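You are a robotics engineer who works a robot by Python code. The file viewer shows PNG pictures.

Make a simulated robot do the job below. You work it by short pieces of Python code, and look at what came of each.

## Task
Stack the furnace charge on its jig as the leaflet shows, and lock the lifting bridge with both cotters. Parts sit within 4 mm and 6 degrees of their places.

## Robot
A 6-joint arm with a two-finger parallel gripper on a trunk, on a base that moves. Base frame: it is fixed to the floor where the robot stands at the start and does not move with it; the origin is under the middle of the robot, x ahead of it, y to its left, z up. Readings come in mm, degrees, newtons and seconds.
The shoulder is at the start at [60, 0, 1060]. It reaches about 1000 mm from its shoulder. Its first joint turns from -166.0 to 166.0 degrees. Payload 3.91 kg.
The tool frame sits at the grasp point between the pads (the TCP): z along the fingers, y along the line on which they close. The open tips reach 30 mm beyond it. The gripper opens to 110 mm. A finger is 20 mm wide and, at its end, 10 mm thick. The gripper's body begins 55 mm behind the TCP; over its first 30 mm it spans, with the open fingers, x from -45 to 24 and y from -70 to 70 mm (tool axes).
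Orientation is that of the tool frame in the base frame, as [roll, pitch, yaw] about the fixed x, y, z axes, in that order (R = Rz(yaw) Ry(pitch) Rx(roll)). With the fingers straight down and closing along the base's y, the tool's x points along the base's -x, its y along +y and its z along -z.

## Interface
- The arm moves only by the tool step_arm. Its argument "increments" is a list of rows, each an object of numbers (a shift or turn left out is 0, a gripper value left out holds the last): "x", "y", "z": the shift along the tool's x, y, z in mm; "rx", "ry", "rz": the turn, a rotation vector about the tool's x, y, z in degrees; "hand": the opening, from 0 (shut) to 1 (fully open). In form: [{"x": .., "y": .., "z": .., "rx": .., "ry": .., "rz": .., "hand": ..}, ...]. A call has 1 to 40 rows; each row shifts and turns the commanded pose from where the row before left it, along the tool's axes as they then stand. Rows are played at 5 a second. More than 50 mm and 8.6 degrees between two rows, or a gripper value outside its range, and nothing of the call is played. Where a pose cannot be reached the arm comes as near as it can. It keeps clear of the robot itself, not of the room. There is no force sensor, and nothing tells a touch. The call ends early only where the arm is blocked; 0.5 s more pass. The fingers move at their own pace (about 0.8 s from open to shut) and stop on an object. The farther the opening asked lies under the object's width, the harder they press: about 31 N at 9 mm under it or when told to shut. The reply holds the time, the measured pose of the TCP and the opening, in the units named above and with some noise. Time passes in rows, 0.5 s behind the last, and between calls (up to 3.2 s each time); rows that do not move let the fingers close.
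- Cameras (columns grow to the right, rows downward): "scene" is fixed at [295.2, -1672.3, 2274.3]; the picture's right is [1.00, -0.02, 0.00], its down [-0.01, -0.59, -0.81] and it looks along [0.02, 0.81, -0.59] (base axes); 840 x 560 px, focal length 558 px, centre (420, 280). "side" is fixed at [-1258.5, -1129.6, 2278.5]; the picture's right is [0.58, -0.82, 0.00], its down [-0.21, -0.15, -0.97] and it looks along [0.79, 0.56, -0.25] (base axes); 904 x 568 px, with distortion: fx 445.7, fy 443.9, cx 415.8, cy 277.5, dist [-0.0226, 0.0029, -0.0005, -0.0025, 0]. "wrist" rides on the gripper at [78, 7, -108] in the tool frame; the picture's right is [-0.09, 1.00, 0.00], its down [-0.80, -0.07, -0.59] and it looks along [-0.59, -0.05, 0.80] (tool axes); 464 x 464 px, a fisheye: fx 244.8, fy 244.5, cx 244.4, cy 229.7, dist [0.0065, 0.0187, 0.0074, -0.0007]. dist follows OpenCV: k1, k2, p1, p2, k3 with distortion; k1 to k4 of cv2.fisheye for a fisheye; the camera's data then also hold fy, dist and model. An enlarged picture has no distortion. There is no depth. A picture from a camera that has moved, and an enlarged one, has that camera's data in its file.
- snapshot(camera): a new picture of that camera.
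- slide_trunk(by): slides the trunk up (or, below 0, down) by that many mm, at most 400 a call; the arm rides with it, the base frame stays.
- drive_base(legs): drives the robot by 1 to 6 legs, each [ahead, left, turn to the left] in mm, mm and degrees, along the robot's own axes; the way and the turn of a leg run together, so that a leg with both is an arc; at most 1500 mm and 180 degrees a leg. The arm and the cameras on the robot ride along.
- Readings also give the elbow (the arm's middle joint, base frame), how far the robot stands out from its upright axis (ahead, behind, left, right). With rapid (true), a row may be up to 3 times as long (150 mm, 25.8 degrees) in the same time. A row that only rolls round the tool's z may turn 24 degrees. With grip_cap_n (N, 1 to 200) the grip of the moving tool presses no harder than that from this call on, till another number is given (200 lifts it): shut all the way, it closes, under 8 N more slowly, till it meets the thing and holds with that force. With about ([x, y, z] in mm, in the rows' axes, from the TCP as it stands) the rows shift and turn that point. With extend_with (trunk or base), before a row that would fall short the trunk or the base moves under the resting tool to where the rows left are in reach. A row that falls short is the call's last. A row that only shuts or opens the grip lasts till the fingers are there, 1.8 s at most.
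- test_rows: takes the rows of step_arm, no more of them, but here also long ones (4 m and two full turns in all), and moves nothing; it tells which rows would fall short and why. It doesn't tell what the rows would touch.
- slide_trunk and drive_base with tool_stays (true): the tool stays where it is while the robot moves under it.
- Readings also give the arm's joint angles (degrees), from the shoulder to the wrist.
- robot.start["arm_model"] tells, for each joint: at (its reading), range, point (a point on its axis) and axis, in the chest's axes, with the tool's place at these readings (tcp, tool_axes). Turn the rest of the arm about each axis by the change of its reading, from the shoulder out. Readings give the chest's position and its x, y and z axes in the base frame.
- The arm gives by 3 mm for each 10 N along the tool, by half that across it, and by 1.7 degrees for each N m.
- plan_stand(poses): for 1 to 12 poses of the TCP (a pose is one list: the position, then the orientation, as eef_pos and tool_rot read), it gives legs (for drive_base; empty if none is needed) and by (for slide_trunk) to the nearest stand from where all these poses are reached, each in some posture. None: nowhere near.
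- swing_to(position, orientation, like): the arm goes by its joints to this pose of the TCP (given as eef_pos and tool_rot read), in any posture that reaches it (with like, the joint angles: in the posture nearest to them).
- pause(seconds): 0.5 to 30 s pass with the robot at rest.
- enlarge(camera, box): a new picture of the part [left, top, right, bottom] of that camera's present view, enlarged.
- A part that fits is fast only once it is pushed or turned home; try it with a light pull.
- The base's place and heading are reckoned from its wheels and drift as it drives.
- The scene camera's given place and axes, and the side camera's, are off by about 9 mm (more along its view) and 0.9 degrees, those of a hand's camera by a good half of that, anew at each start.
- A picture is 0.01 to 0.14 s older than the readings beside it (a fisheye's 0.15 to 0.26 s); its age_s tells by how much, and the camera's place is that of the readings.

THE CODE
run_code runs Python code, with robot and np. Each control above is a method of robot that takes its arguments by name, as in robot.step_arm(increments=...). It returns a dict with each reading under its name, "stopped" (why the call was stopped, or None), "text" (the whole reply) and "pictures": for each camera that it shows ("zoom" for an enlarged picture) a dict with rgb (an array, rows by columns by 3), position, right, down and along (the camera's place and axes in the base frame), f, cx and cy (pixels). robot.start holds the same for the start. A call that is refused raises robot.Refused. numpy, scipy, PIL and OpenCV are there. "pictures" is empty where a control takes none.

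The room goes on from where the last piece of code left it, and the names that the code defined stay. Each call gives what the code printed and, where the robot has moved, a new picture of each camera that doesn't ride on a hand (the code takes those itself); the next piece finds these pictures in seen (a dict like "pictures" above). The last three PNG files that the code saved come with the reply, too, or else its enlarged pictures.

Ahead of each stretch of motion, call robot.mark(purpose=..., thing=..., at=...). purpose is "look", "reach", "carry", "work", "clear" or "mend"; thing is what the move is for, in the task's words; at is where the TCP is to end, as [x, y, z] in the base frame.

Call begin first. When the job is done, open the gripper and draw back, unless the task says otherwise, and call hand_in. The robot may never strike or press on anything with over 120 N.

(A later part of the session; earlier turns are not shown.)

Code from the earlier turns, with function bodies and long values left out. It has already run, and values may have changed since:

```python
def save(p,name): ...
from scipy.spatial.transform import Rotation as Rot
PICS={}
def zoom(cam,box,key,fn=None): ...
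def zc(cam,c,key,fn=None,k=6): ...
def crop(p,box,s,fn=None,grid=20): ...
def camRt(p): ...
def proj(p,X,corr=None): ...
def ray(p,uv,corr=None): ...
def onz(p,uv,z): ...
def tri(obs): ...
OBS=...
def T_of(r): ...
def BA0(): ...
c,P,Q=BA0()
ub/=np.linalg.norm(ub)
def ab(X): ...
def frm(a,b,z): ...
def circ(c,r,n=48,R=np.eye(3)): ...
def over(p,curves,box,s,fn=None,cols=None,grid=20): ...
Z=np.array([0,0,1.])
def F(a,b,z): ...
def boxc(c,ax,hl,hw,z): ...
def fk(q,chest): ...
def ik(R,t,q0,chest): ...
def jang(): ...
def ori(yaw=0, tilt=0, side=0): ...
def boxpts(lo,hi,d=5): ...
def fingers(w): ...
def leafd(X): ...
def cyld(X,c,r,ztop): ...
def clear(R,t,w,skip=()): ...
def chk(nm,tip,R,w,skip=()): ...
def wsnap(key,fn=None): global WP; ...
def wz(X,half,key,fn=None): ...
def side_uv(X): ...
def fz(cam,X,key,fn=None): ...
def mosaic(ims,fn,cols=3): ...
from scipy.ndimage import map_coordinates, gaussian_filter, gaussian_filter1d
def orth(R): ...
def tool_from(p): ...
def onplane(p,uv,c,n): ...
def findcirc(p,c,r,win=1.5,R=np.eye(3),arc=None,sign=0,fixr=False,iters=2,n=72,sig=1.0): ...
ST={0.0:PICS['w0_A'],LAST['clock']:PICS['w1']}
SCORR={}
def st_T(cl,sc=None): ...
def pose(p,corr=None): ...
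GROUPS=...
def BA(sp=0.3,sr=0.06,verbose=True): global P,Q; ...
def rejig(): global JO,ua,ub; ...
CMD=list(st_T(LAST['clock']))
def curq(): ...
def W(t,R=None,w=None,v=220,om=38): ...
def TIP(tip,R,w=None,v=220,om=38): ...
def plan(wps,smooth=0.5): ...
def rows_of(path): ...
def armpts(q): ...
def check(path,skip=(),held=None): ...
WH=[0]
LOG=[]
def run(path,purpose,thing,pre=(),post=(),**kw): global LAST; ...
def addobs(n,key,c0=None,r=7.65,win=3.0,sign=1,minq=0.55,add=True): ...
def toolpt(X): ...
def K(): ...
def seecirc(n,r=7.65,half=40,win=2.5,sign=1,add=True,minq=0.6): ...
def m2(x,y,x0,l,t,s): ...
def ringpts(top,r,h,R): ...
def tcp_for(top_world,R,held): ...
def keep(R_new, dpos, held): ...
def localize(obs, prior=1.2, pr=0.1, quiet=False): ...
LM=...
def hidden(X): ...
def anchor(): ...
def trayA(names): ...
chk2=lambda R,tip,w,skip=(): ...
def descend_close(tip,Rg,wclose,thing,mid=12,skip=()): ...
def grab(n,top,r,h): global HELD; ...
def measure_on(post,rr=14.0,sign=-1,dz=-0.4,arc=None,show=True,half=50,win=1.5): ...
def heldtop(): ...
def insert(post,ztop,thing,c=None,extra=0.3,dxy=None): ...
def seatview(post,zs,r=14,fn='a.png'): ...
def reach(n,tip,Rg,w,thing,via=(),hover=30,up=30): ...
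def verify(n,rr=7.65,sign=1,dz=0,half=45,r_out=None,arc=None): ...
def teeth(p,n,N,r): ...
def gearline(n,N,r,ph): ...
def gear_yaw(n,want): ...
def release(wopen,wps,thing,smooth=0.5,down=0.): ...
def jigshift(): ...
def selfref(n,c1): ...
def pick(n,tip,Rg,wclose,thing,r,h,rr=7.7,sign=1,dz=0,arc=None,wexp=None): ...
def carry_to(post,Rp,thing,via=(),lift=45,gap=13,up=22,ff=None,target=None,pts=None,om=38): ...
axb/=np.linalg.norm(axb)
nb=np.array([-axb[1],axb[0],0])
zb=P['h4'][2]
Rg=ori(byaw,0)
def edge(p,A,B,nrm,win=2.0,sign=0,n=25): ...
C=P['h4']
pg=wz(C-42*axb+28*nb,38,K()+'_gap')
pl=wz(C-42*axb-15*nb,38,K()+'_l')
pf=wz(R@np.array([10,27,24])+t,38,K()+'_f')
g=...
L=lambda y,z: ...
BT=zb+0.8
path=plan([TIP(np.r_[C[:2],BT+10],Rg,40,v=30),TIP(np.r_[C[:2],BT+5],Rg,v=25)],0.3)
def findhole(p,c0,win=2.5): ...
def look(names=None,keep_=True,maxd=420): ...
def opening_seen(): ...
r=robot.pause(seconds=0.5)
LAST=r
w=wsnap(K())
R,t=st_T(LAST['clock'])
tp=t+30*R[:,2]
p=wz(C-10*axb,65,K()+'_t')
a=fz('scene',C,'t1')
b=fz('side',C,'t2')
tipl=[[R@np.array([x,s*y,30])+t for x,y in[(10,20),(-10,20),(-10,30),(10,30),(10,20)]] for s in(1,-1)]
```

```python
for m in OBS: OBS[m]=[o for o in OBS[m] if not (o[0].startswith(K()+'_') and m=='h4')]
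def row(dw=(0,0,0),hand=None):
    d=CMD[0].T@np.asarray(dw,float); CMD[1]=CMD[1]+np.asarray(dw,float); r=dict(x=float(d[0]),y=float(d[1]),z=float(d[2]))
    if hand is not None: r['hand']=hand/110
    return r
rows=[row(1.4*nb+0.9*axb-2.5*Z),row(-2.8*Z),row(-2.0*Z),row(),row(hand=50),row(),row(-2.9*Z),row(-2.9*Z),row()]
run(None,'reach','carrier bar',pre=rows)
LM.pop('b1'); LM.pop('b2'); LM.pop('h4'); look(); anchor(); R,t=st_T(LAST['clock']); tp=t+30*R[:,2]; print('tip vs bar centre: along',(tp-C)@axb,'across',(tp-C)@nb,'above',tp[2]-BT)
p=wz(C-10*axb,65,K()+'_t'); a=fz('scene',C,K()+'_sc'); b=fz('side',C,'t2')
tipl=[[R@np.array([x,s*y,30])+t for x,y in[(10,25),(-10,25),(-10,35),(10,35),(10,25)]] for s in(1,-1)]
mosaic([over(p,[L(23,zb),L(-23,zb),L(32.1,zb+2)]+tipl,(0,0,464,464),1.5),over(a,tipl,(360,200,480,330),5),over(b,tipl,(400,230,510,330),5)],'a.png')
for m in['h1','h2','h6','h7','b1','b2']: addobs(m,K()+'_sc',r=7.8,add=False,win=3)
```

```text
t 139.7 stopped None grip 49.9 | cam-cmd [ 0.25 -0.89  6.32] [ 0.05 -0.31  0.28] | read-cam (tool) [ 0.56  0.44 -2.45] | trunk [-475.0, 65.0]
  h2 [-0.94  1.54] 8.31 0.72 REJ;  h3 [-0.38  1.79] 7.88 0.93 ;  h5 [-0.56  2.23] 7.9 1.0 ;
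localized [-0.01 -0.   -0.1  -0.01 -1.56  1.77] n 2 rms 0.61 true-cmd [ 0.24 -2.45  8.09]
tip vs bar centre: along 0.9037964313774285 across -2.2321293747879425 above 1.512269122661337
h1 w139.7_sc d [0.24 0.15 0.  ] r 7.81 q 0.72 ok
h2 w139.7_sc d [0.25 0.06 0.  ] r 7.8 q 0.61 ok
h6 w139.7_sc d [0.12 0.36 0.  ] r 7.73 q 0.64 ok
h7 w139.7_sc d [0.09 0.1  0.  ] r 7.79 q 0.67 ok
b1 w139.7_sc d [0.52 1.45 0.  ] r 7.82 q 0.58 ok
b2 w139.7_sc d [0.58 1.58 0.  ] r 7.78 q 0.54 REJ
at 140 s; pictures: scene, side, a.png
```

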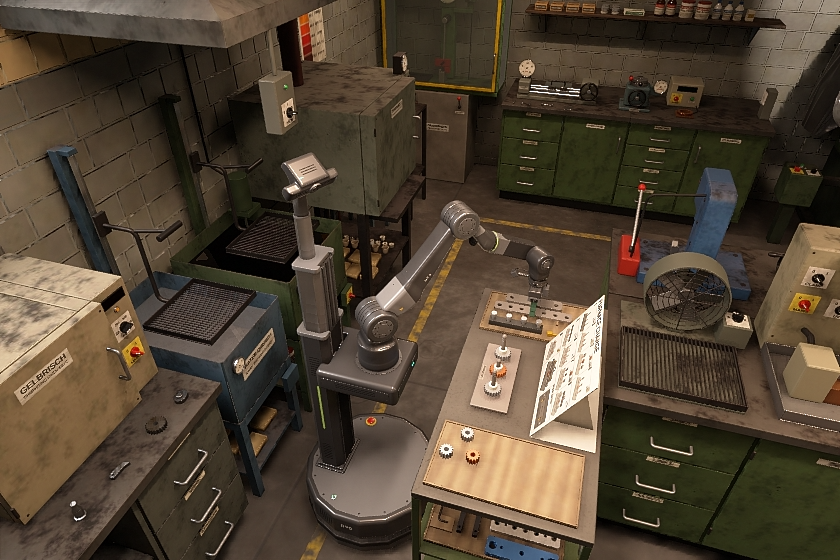

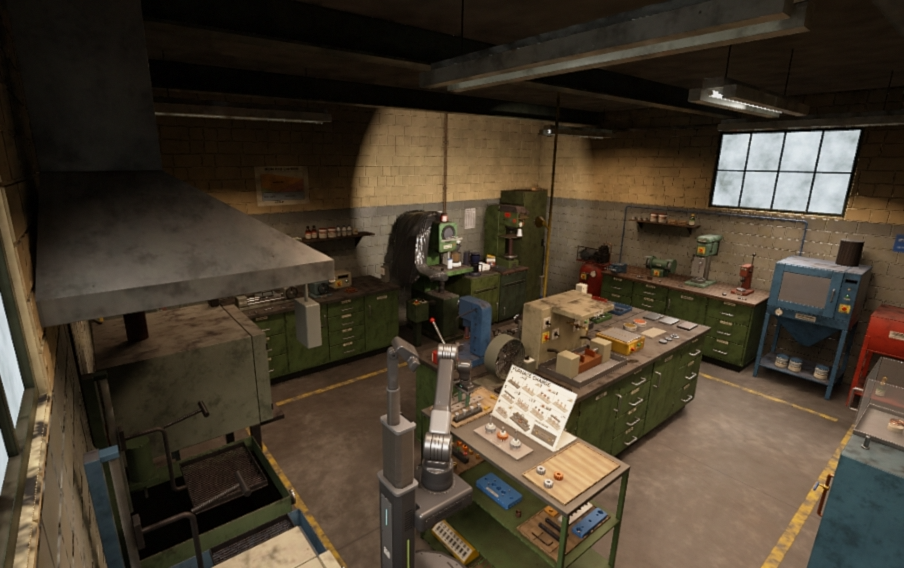

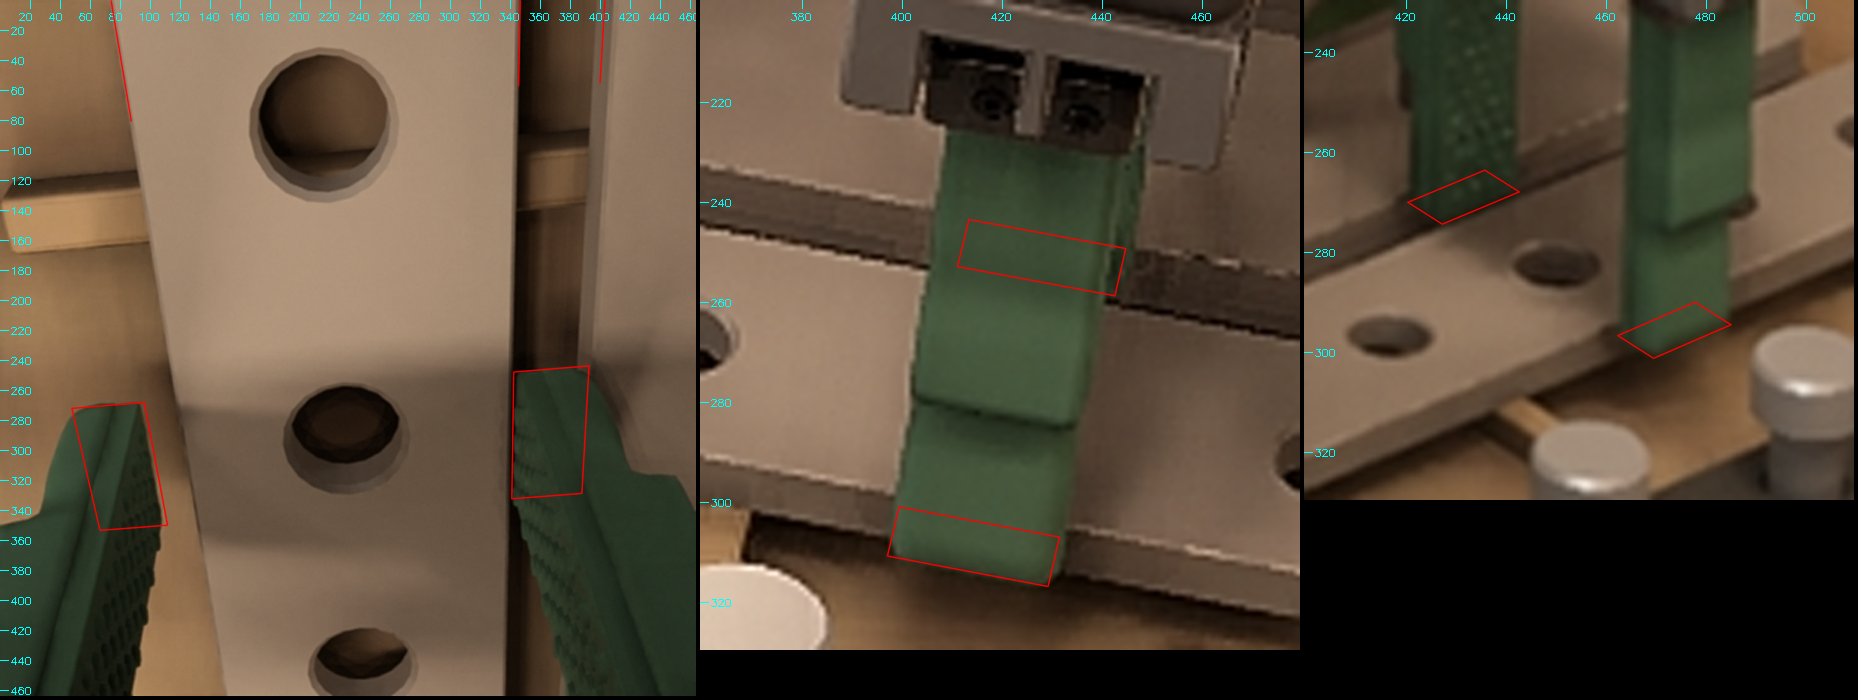

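```python
rows=[row(3.5*Z),row(3.2*Z),row()]
run(None,'mend','carrier bar',pre=rows)
def barstate():
    look(); anchor(); R,t=st_T(LAST['clock']); tp=t+30*R[:,2]; print('tip vs bar centre: along',(tp-C)@axb,'across',(tp-C)@nb,'above',tp[2]-BT)
    p=wz(C-10*axb,65,K()+'_t'); a=fz('scene',C,K()+'_sc'); b=fz('side',C,'t2'); h=LAST['grip_width']/2
    tipl=[[R@np.array([x,s*y,30])+t for x,y in[(10,h),(-10,h),(-10,h+10),(10,h+10),(10,h)]] for s in(1,-1)]
    mosaic([over(p,[L(23,zb),L(-23,zb),L(32.1,zb+2)]+tipl,(0,0,464,464),1.5),over(a,tipl,(360,200,480,330),5),over(b,tipl,(400,230,510,330),5)],'a.png')
    for m in['h1','h2','h6','h7','b1','b2']: addobs(m,K()+'_sc',r=7.8,add=False,win=3)
barstate()
```

```text
t 140.4 stopped None grip 50.1 | cam-cmd [-0.03  2.32 -8.43] [-0.35 -0.17  0.14] | read-cam (tool) [ 0.4  -0.22 -2.61] | trunk [-475.0, 65.0]
  h2 [-1.01  1.89] 8.29 0.7 REJ;  h3 [-0.42  2.14] 7.89 0.92 ;  h5 [-0.54  2.45] 7.9 0.97 ;
localized [-0.01 -0.   -0.07  0.04 -2.22  1.7 ] n 2 rms 0.44 true-cmd [ 0.01  0.11 -6.73]
tip vs bar centre: along 0.877965984253539 across -2.3515513107632366 above 1.4851889019103055
h1 w140.4_sc d [0.17 0.18 0.  ] r 7.85 q 0.73 ok
h2 w140.4_sc d [0.19 0.16 0.  ] r 7.87 q 0.63 ok
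h6 w140.4_sc d [0.06 0.45 0.  ] r 7.79 q 0.62 ok
h7 w140.4_sc d [0.09 0.08 0.  ] r 7.8 q 0.65 ok
b1 w140.4_sc d [0.49 1.51 0.  ] r 7.84 q 0.58 ok
b2 w140.4_sc d [0.51 1.51 0.  ] r 7.82 q 0.48 REJ
at 140 s; pictures: scene, side, a.png
```

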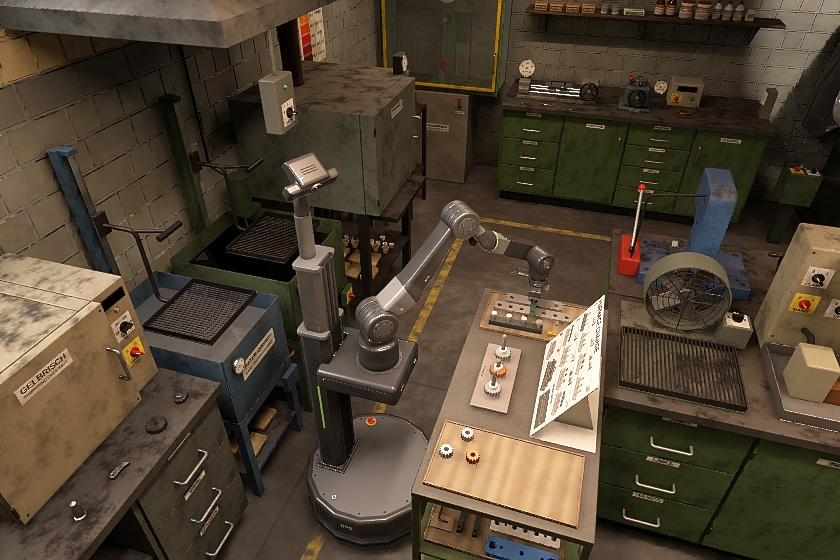

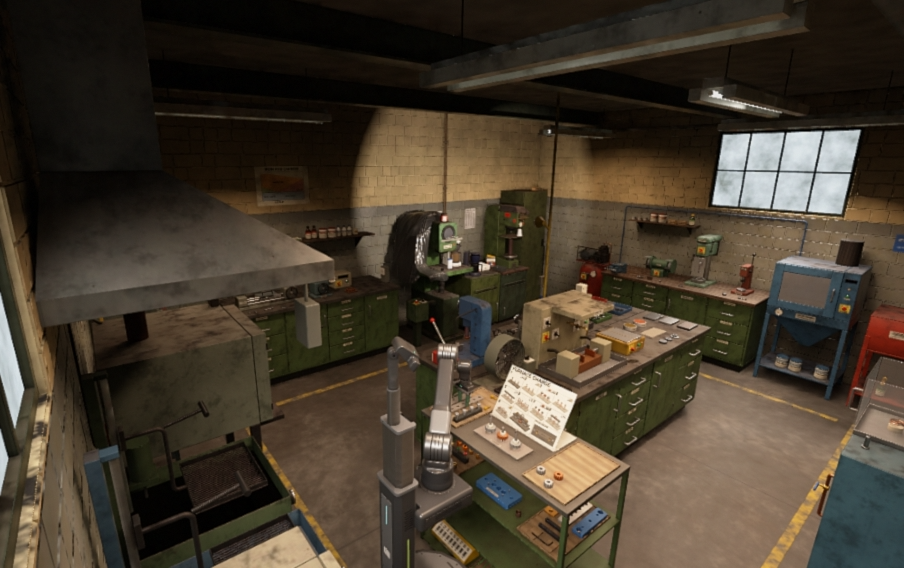

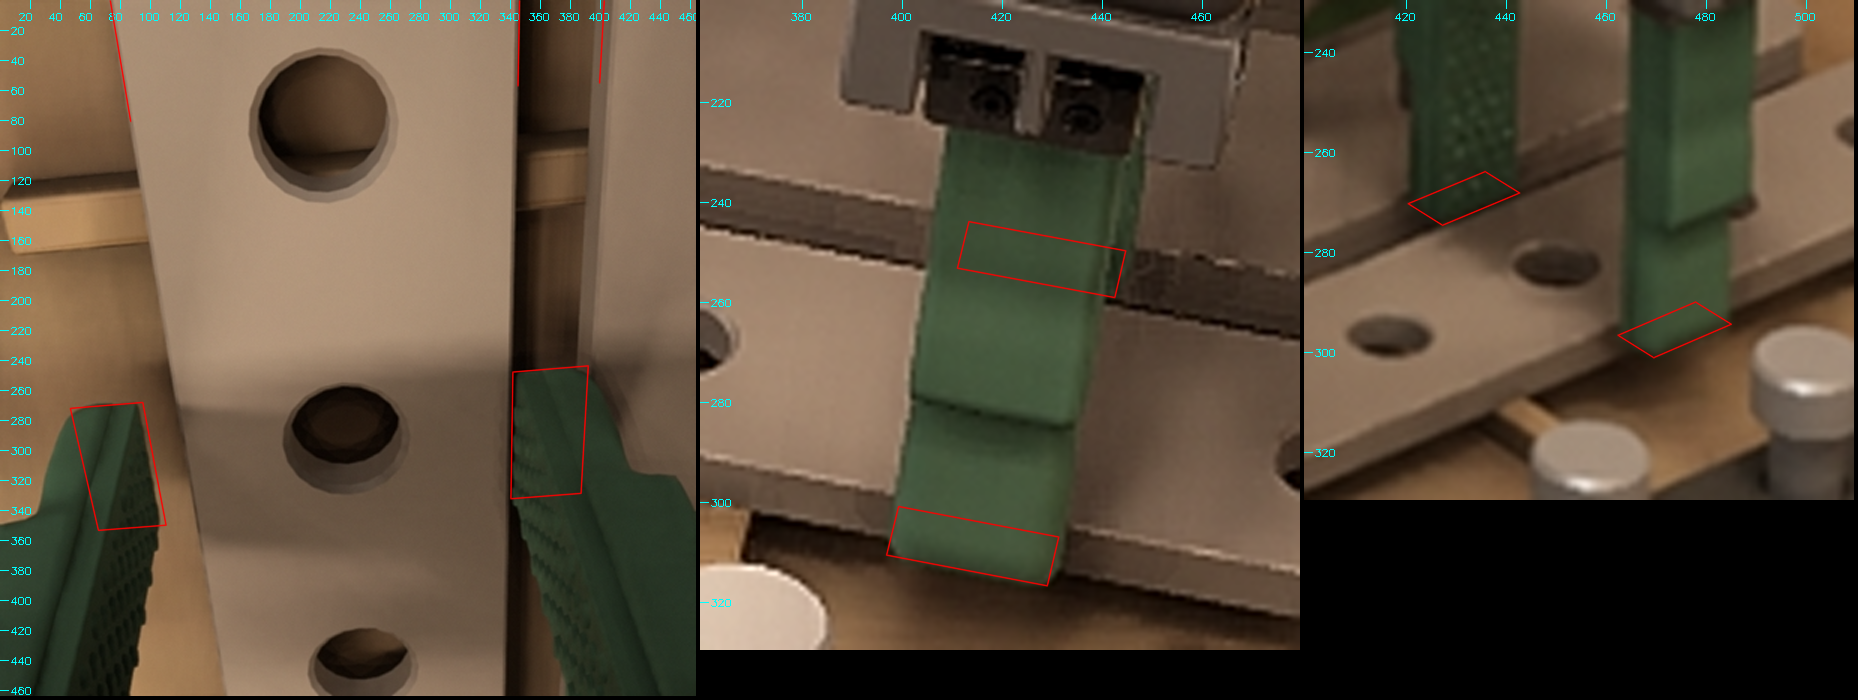

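```python
R,t=st_T(LAST['clock']); pf=wz(R@np.array([8,30,28])+t,38,K()+'_f')
im=crop(pf,(132,132,332,332),4.6); im=np.clip(255*(im/255.)**0.6,0,255).astype(np.uint8)
b=PICS['t2']; LL=lambda y,z:[np.r_[(C+s*axb+y*nb)[:2],z] for s in(-45,-25)]
im2=over(b,[LL(23,BT),LL(33.6,BT+2),LL(33.6,BT-8)],(405,250,460,300),16); im2=np.clip(255*(im2/255.)**0.6,0,255).astype(np.uint8)
mosaic([im,im2],'a.png')
```

```text
at 140 s; pictures: a.png
```

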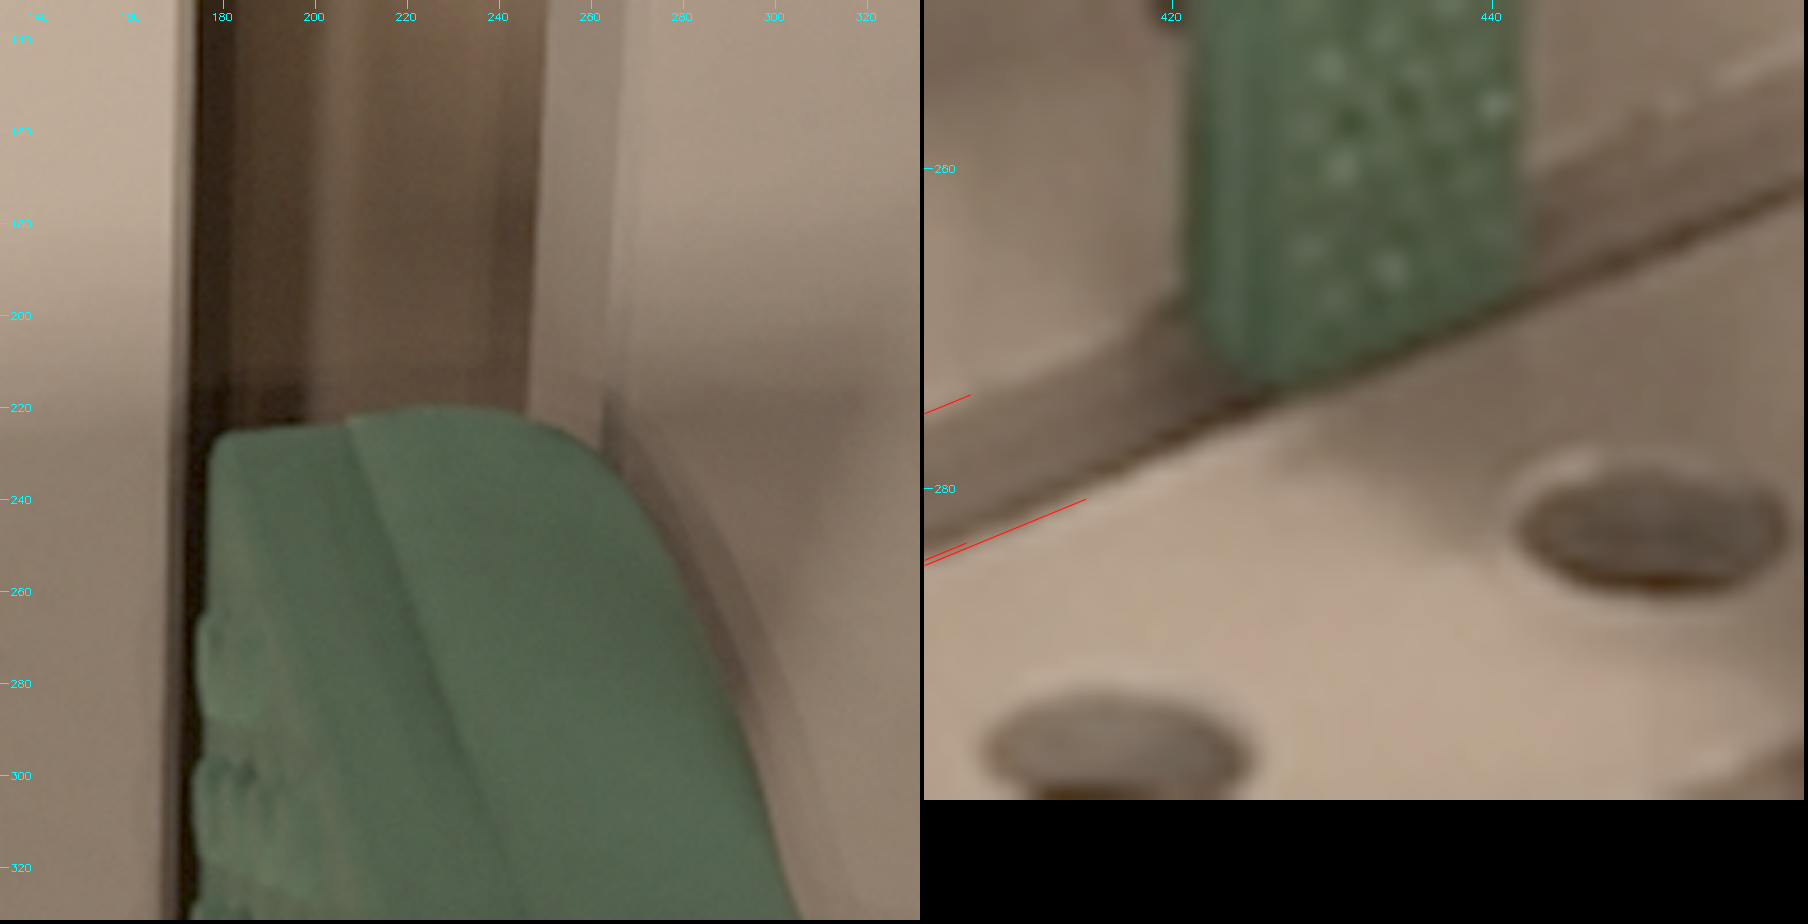

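```python
p=wz(C-35*axb+80*nb,50,'t1'); LB=lambda y,z:[np.r_[(C+s*axb+y*nb)[:2],z] for s in(-60,-15)]
im=over(p,[LB(83.6,BT+2),LB(87,920),LB(95,920)],(0,0,464,464),2); im=np.clip(255*(im/255.)**0.7,0,255).astype(np.uint8)
b=fz('side',C+60*nb,'t2'); mosaic([im,crop(b,(320,200,560,380),4)],'a.png')
```

```text
at 140 s; pictures: a.png
```

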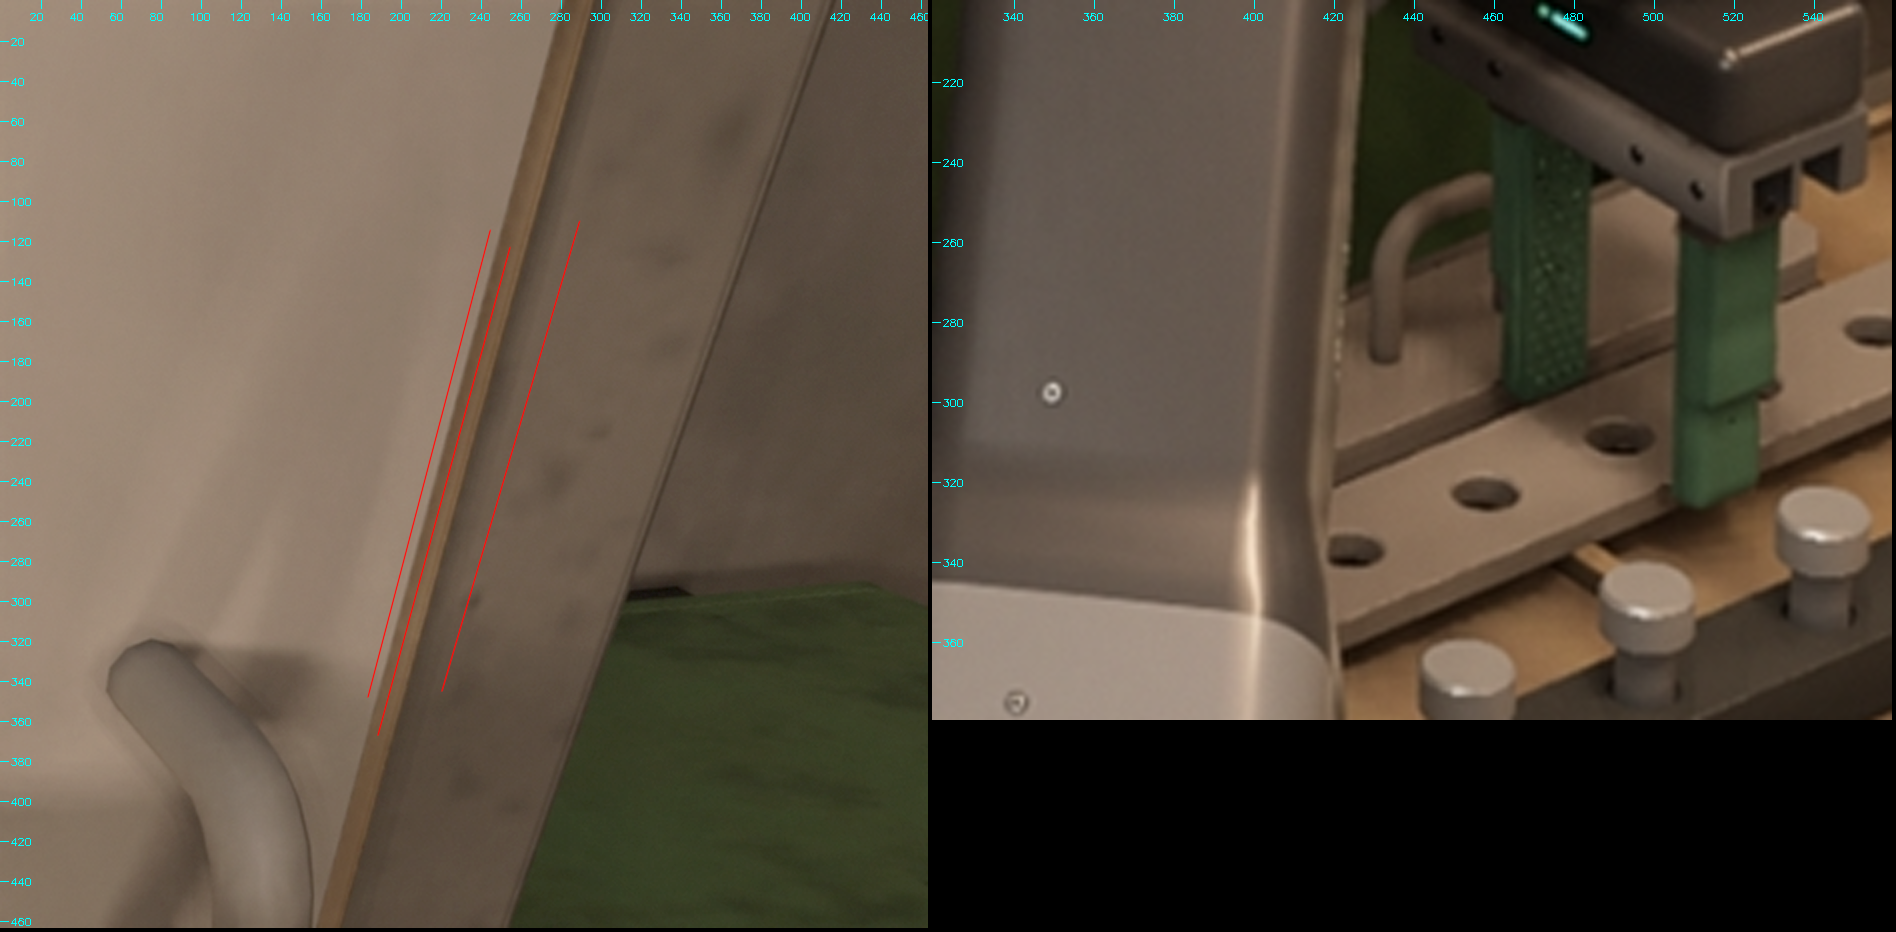

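```python
run(None,'mend','carrier bar',pre=[row(hand=57),row()])
barstate()
```

```text
t 141.2 stopped None grip 57.3 | cam-cmd [-2.33  2.74 -1.4 ] [-0.32 -0.11  0.19] | read-cam (tool) [-1.35  0.79  1.3 ] | trunk [-475.0, 65.0]
  h2 [-1.67  0.85] 8.29 0.71 REJ;  h3 [-1.27  1.23] 7.85 0.93 ;  h5 [-1.62  1.84] 7.89 0.99 ;
localized [-0.01 -0.01 -0.13  1.75 -1.14  0.21] n 2 rms 0.77 true-cmd [-0.59  1.6  -1.19]
tip vs bar centre: along -0.22616496799947705 across -1.0203344193041193 above 0.29876186627700463
h1 w141.2_sc d [0.17 0.17 0.  ] r 7.85 q 0.69 ok
h2 w141.2_sc d [0.14 0.14 0.  ] r 7.91 q 0.64 ok
h6 w141.2_sc d [0.04 0.42 0.  ] r 7.8 q 0.62 ok
h7 w141.2_sc d [0.09 0.08 0.  ] r 7.78 q 0.64 ok
b1 w141.2_sc d [-0.51 -0.49  0.  ] r 7.0 q 0.65 REJ
b2 w141.2_sc d [1.31 4.34 0.  ] r 7.81 q 0.67 ok
at 141 s; pictures: scene, side, a.png
```

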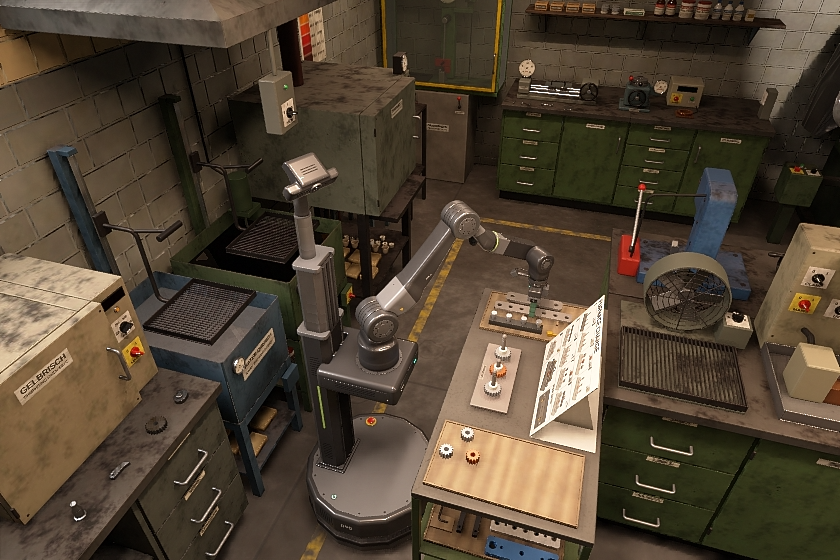

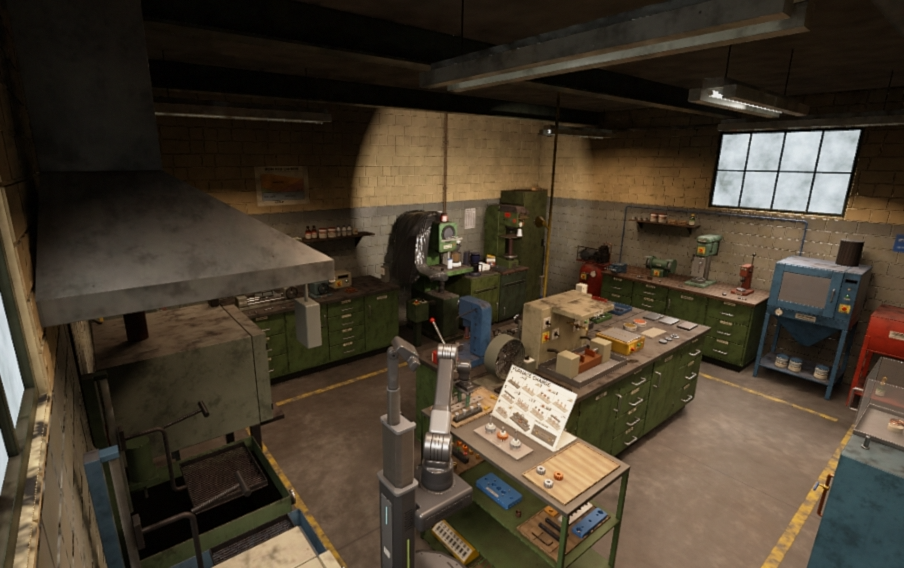

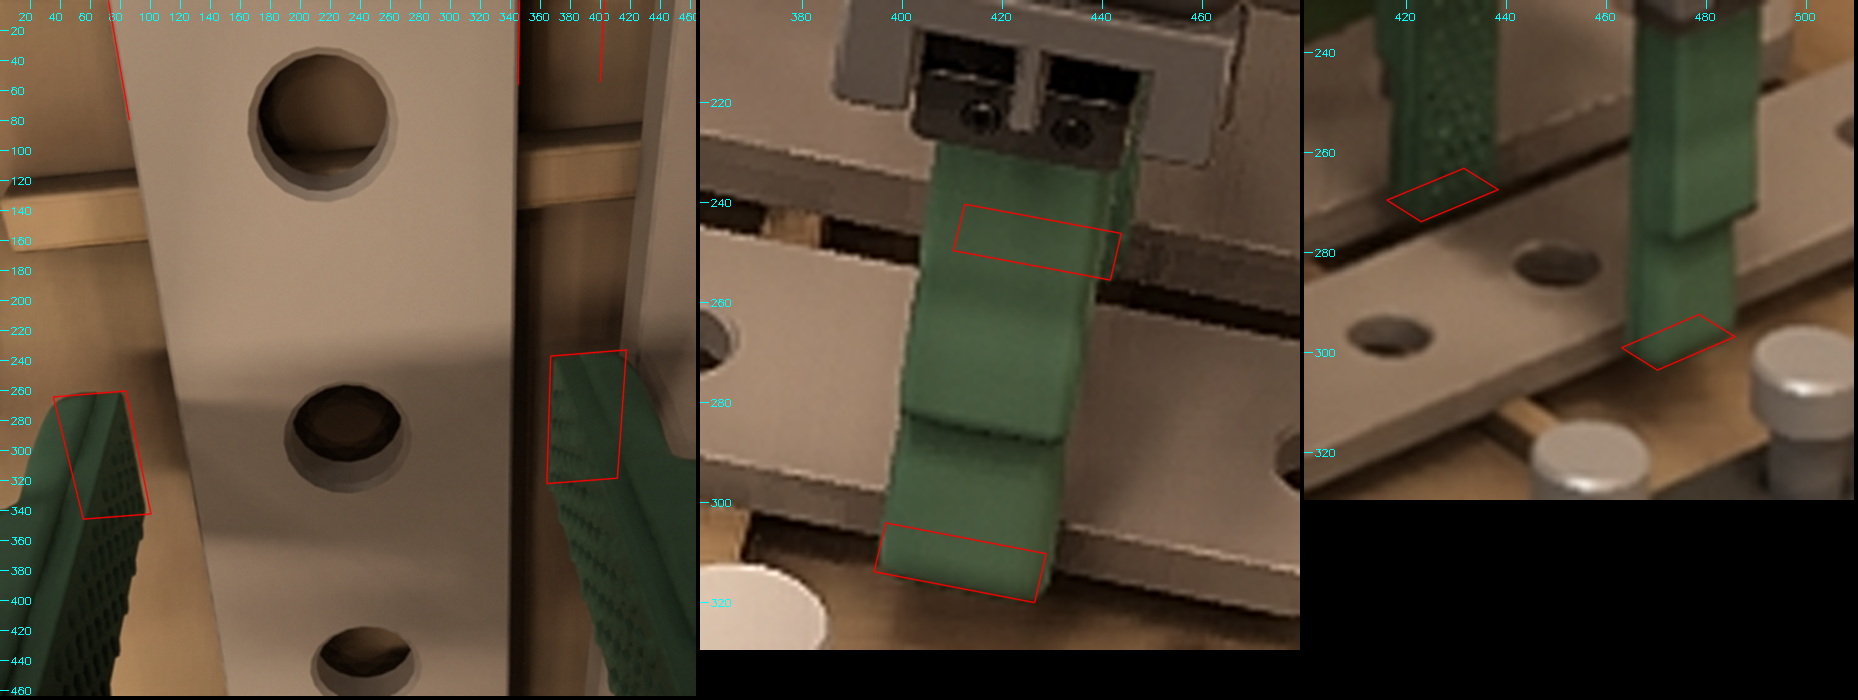

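```python
rows=[row(-3.2*Z-0.3*nb+0.2*axb),row(-3.4*Z),row(-3.0*Z),row(),row(hand=36)]
run(None,'reach','carrier bar',pre=rows)
barstate()
```

```text
t 142.7 stopped None grip 46.0 | cam-cmd [ 0.77  1.52 -1.5 ] [-0.2  -0.09  0.28] | read-cam (tool) [-0.47  1.19 -0.79] | trunk [-475.0, 65.0]
  h2 [-1.13  0.89] 8.3 0.69 REJ;  h3 [-0.75  1.27] 7.85 0.93 ;
localized [-0.   -0.    0.01  1.08 -0.73  0.67] n 1 rms 0.1 true-cmd [ 1.85  0.79 -0.83]
tip vs bar centre: along 1.4365223292785263 across 0.08851814618414888 above -10.12705825511182
h1 w142.7_sc d [-0.17 -0.86  0.  ] r 7.83 q 0.71 ok
h2 w142.7_sc d [-0.24 -0.96  0.  ] r 7.9 q 0.74 ok
h6 w142.7_sc d [-0.21 -0.65  0.  ] r 7.83 q 0.67 ok
h7 w142.7_sc d [-0.23 -1.01  0.  ] r 7.79 q 0.67 ok
b1 w142.7_sc d [ 1.01 -0.7   0.  ] r 6.91 q 0.61 REJ
b2 w142.7_sc d [1.39 4.27 0.  ] r 7.79 q 0.67 ok
at 143 s; pictures: scene, side, a.png
```

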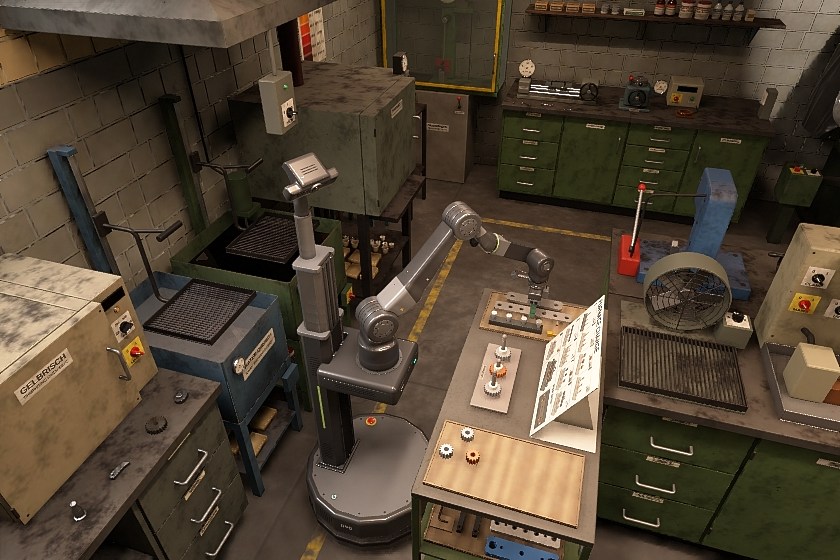

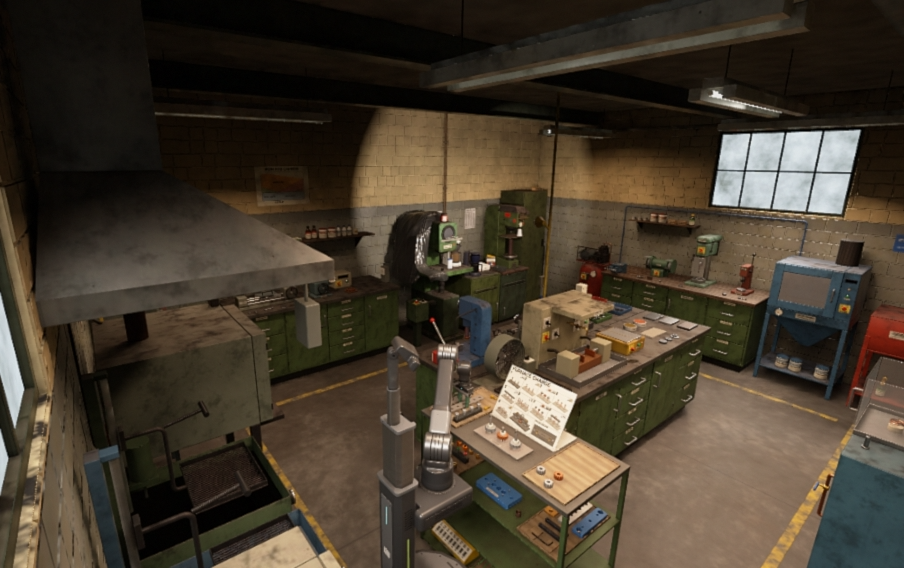

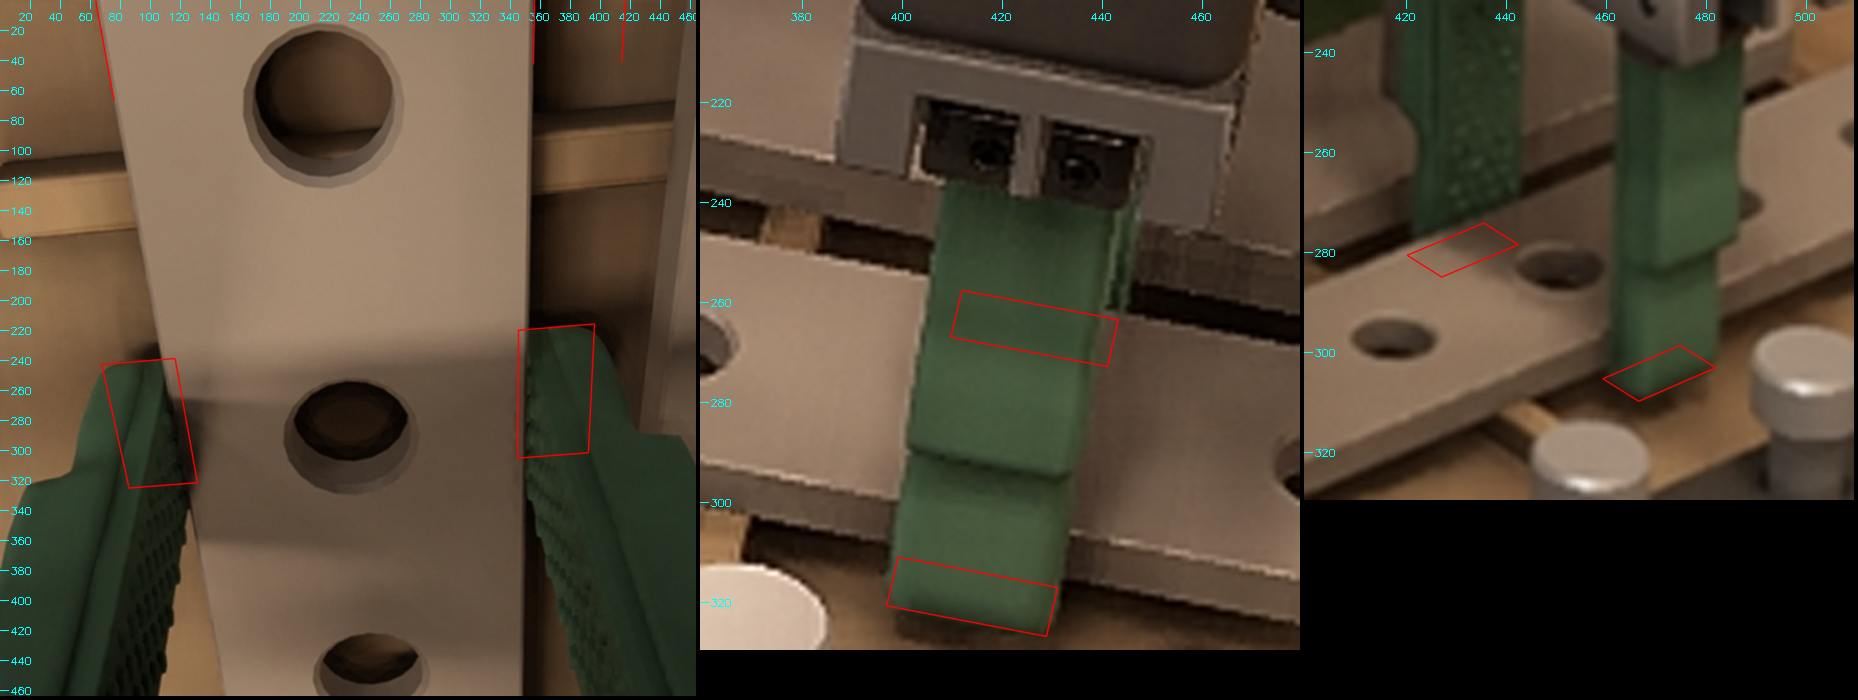

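```python
SCORR[LAST['clock']][3:]+=np.array([-0.3,-1.0,0]); anchor()
R,t=st_T(LAST['clock'])
for m in['h1','h2','h3','h4','h5','h6','h7']: LM.pop(m,None)
Cn=C+np.array([-0.3,-1.0,0]); HELD=dict(n='bar',top=R.T@(Cn-t),R=R.T@np.stack([axb,nb,Z],1),r=23,h=8); WH[0]=46; print(HELD['top'])
barpts=boxpts((-145,-23,-8),(145,23,1),6)@HELD['R'].T+HELD['top']
ryaw=np.degrees(Rot.from_matrix(R@CMD[0].T).as_rotvec())[2]
Rp=ori(-90,0)
for m in['b1','b2']:
    c0=P[m]+(7 if m=='b1' else 4.5)*nb; P[m]=addobs(m,K()+'_sc',c0=c0,r=7.8,add=False,win=2); OBS.pop(m)
GROUPS[:]=[g for g in GROUPS if 'b1' not in g]
BC=(P['b1']+P['b2'])/2; P['bridgeH']=BC+[0,0,42]
ht=HELD['top']; hov=np.r_[P['postM'][:2],P['postL'][2]+8+12]+np.array([0,0,1.5])
Rm=ori(-45,0)
wp=[W(CMD[1]+[0,0,55],v=90),W(tcp_for(frm(40,300,1050),ori(-10,0),ht),ori(-10,0),v=170),W(tcp_for(frm(5,130,1066),ori(-58,0),ht),ori(-58,0),v=170,om=36),W(tcp_for(hov+[0,0,18],Rp,ht),Rp,v=170,om=36),W(tcp_for(hov,Rp,ht),v=50)]
path=plan(wp,0.6); check(path,[],barpts); print(robot.test_rows(increments=rows_of(path))['text'])
```

```text
[ 1.41 -0.11 20.67]
b1 w142.7_sc d [0.52 2.62 0.  ] r 7.84 q 0.61 ok
b2 w142.7_sc d [-0.12  0.02  0.  ] r 7.77 q 0.7 ok
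rows 22 ikerr 0.0 q [-9. 22. 94. -0. 64. 99.] {'bridgeH': 22.2, 'floor': 8.1, 'h_postL': 13.7, 'h_postR': 13.2}
every row is in reach
at 143 s; pictures: scene, side
```

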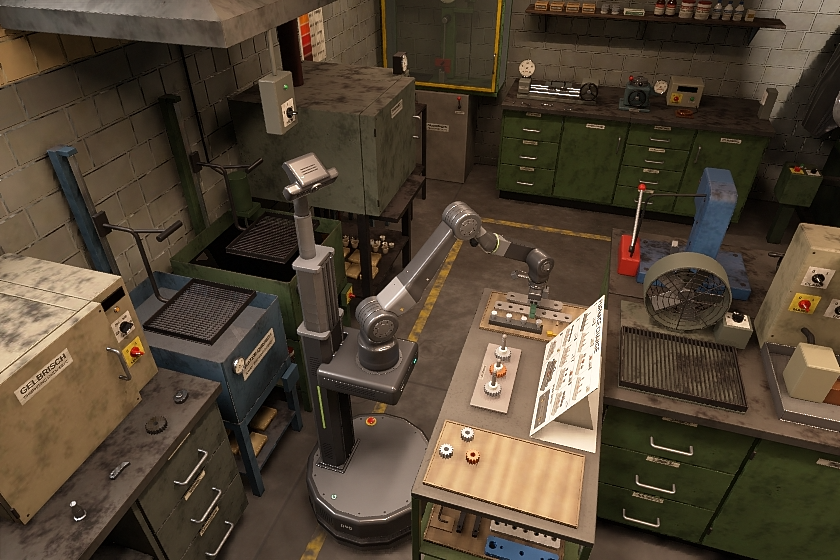

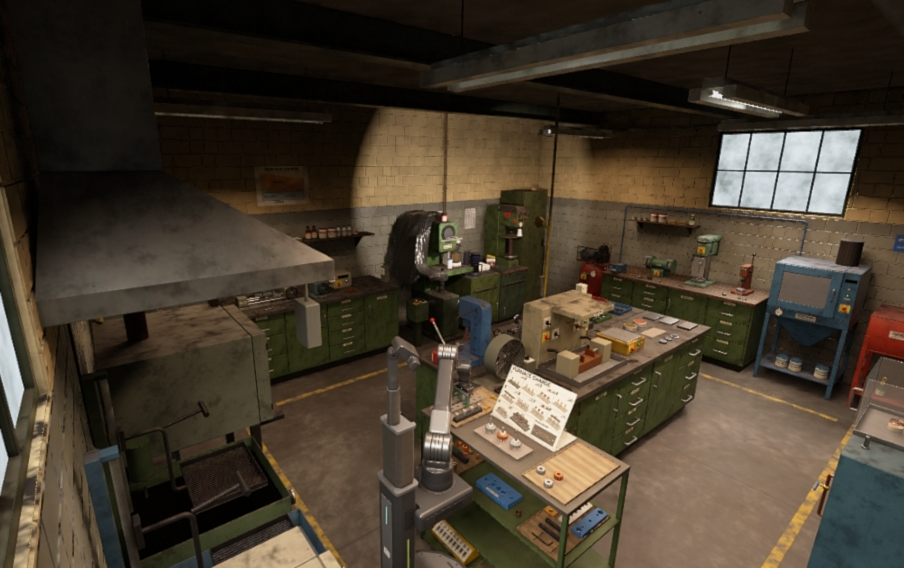

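```python
run(path,'carry','carrier bar'); localize([]); 
R,t=st_T(LAST['clock']); top=heldtop(); Rw=R@HELD['R']; ax=Rw[:,0]; print(top,ax@ub)
holes={i:top+ax*42.5*(i-4) for i in range(1,8)}
a=fz('scene',P['postM']+40*Z,K()+'_sc'); b=fz('side',P['postM']+40*Z,K()+'_sd')
cs=[circ(h,7.9) for h in holes.values()]+[boxc(top,ax,145,23,top[2]),boxc(top,ax,145,23,top[2]-7.5)]
pl=wz(holes[2],40,K()+'_h2'); pm=wz(holes[4],50,K()+'_h4')
pc=[circ(P['postL'],3.6),circ(P['postL']-5*Z,7),circ(P['postM'],4.1),circ(P['postM']-5*Z,7)]
mosaic([WP,over(pl,cs[:3]+pc[:2],(0,0,464,464),1,grid=0),over(pm,cs[2:5]+pc[2:],(0,0,464,464),1,grid=0)],'a.png')
mosaic([over(a,cs,(300,60,560,520),2),over(b,cs,(280,160,660,440),3)],'b.png')
```

```text
t 148.1 stopped None grip 46.0 | cam-cmd [-1.    2.74 -0.48] [-0.41  0.16  0.08] | read-cam (tool) [ 1.11 -0.65 -1.02] | trunk [-475.0, 65.0]
localized [ 0.    0.    0.   -0.13  0.63  0.5 ] n 0 rms 0 true-cmd [-1.13  3.37  0.03]
[ 587.12 -361.61 1046.92] -0.9999806046190668
at 148 s; pictures: scene, side, a.png, b.png
```

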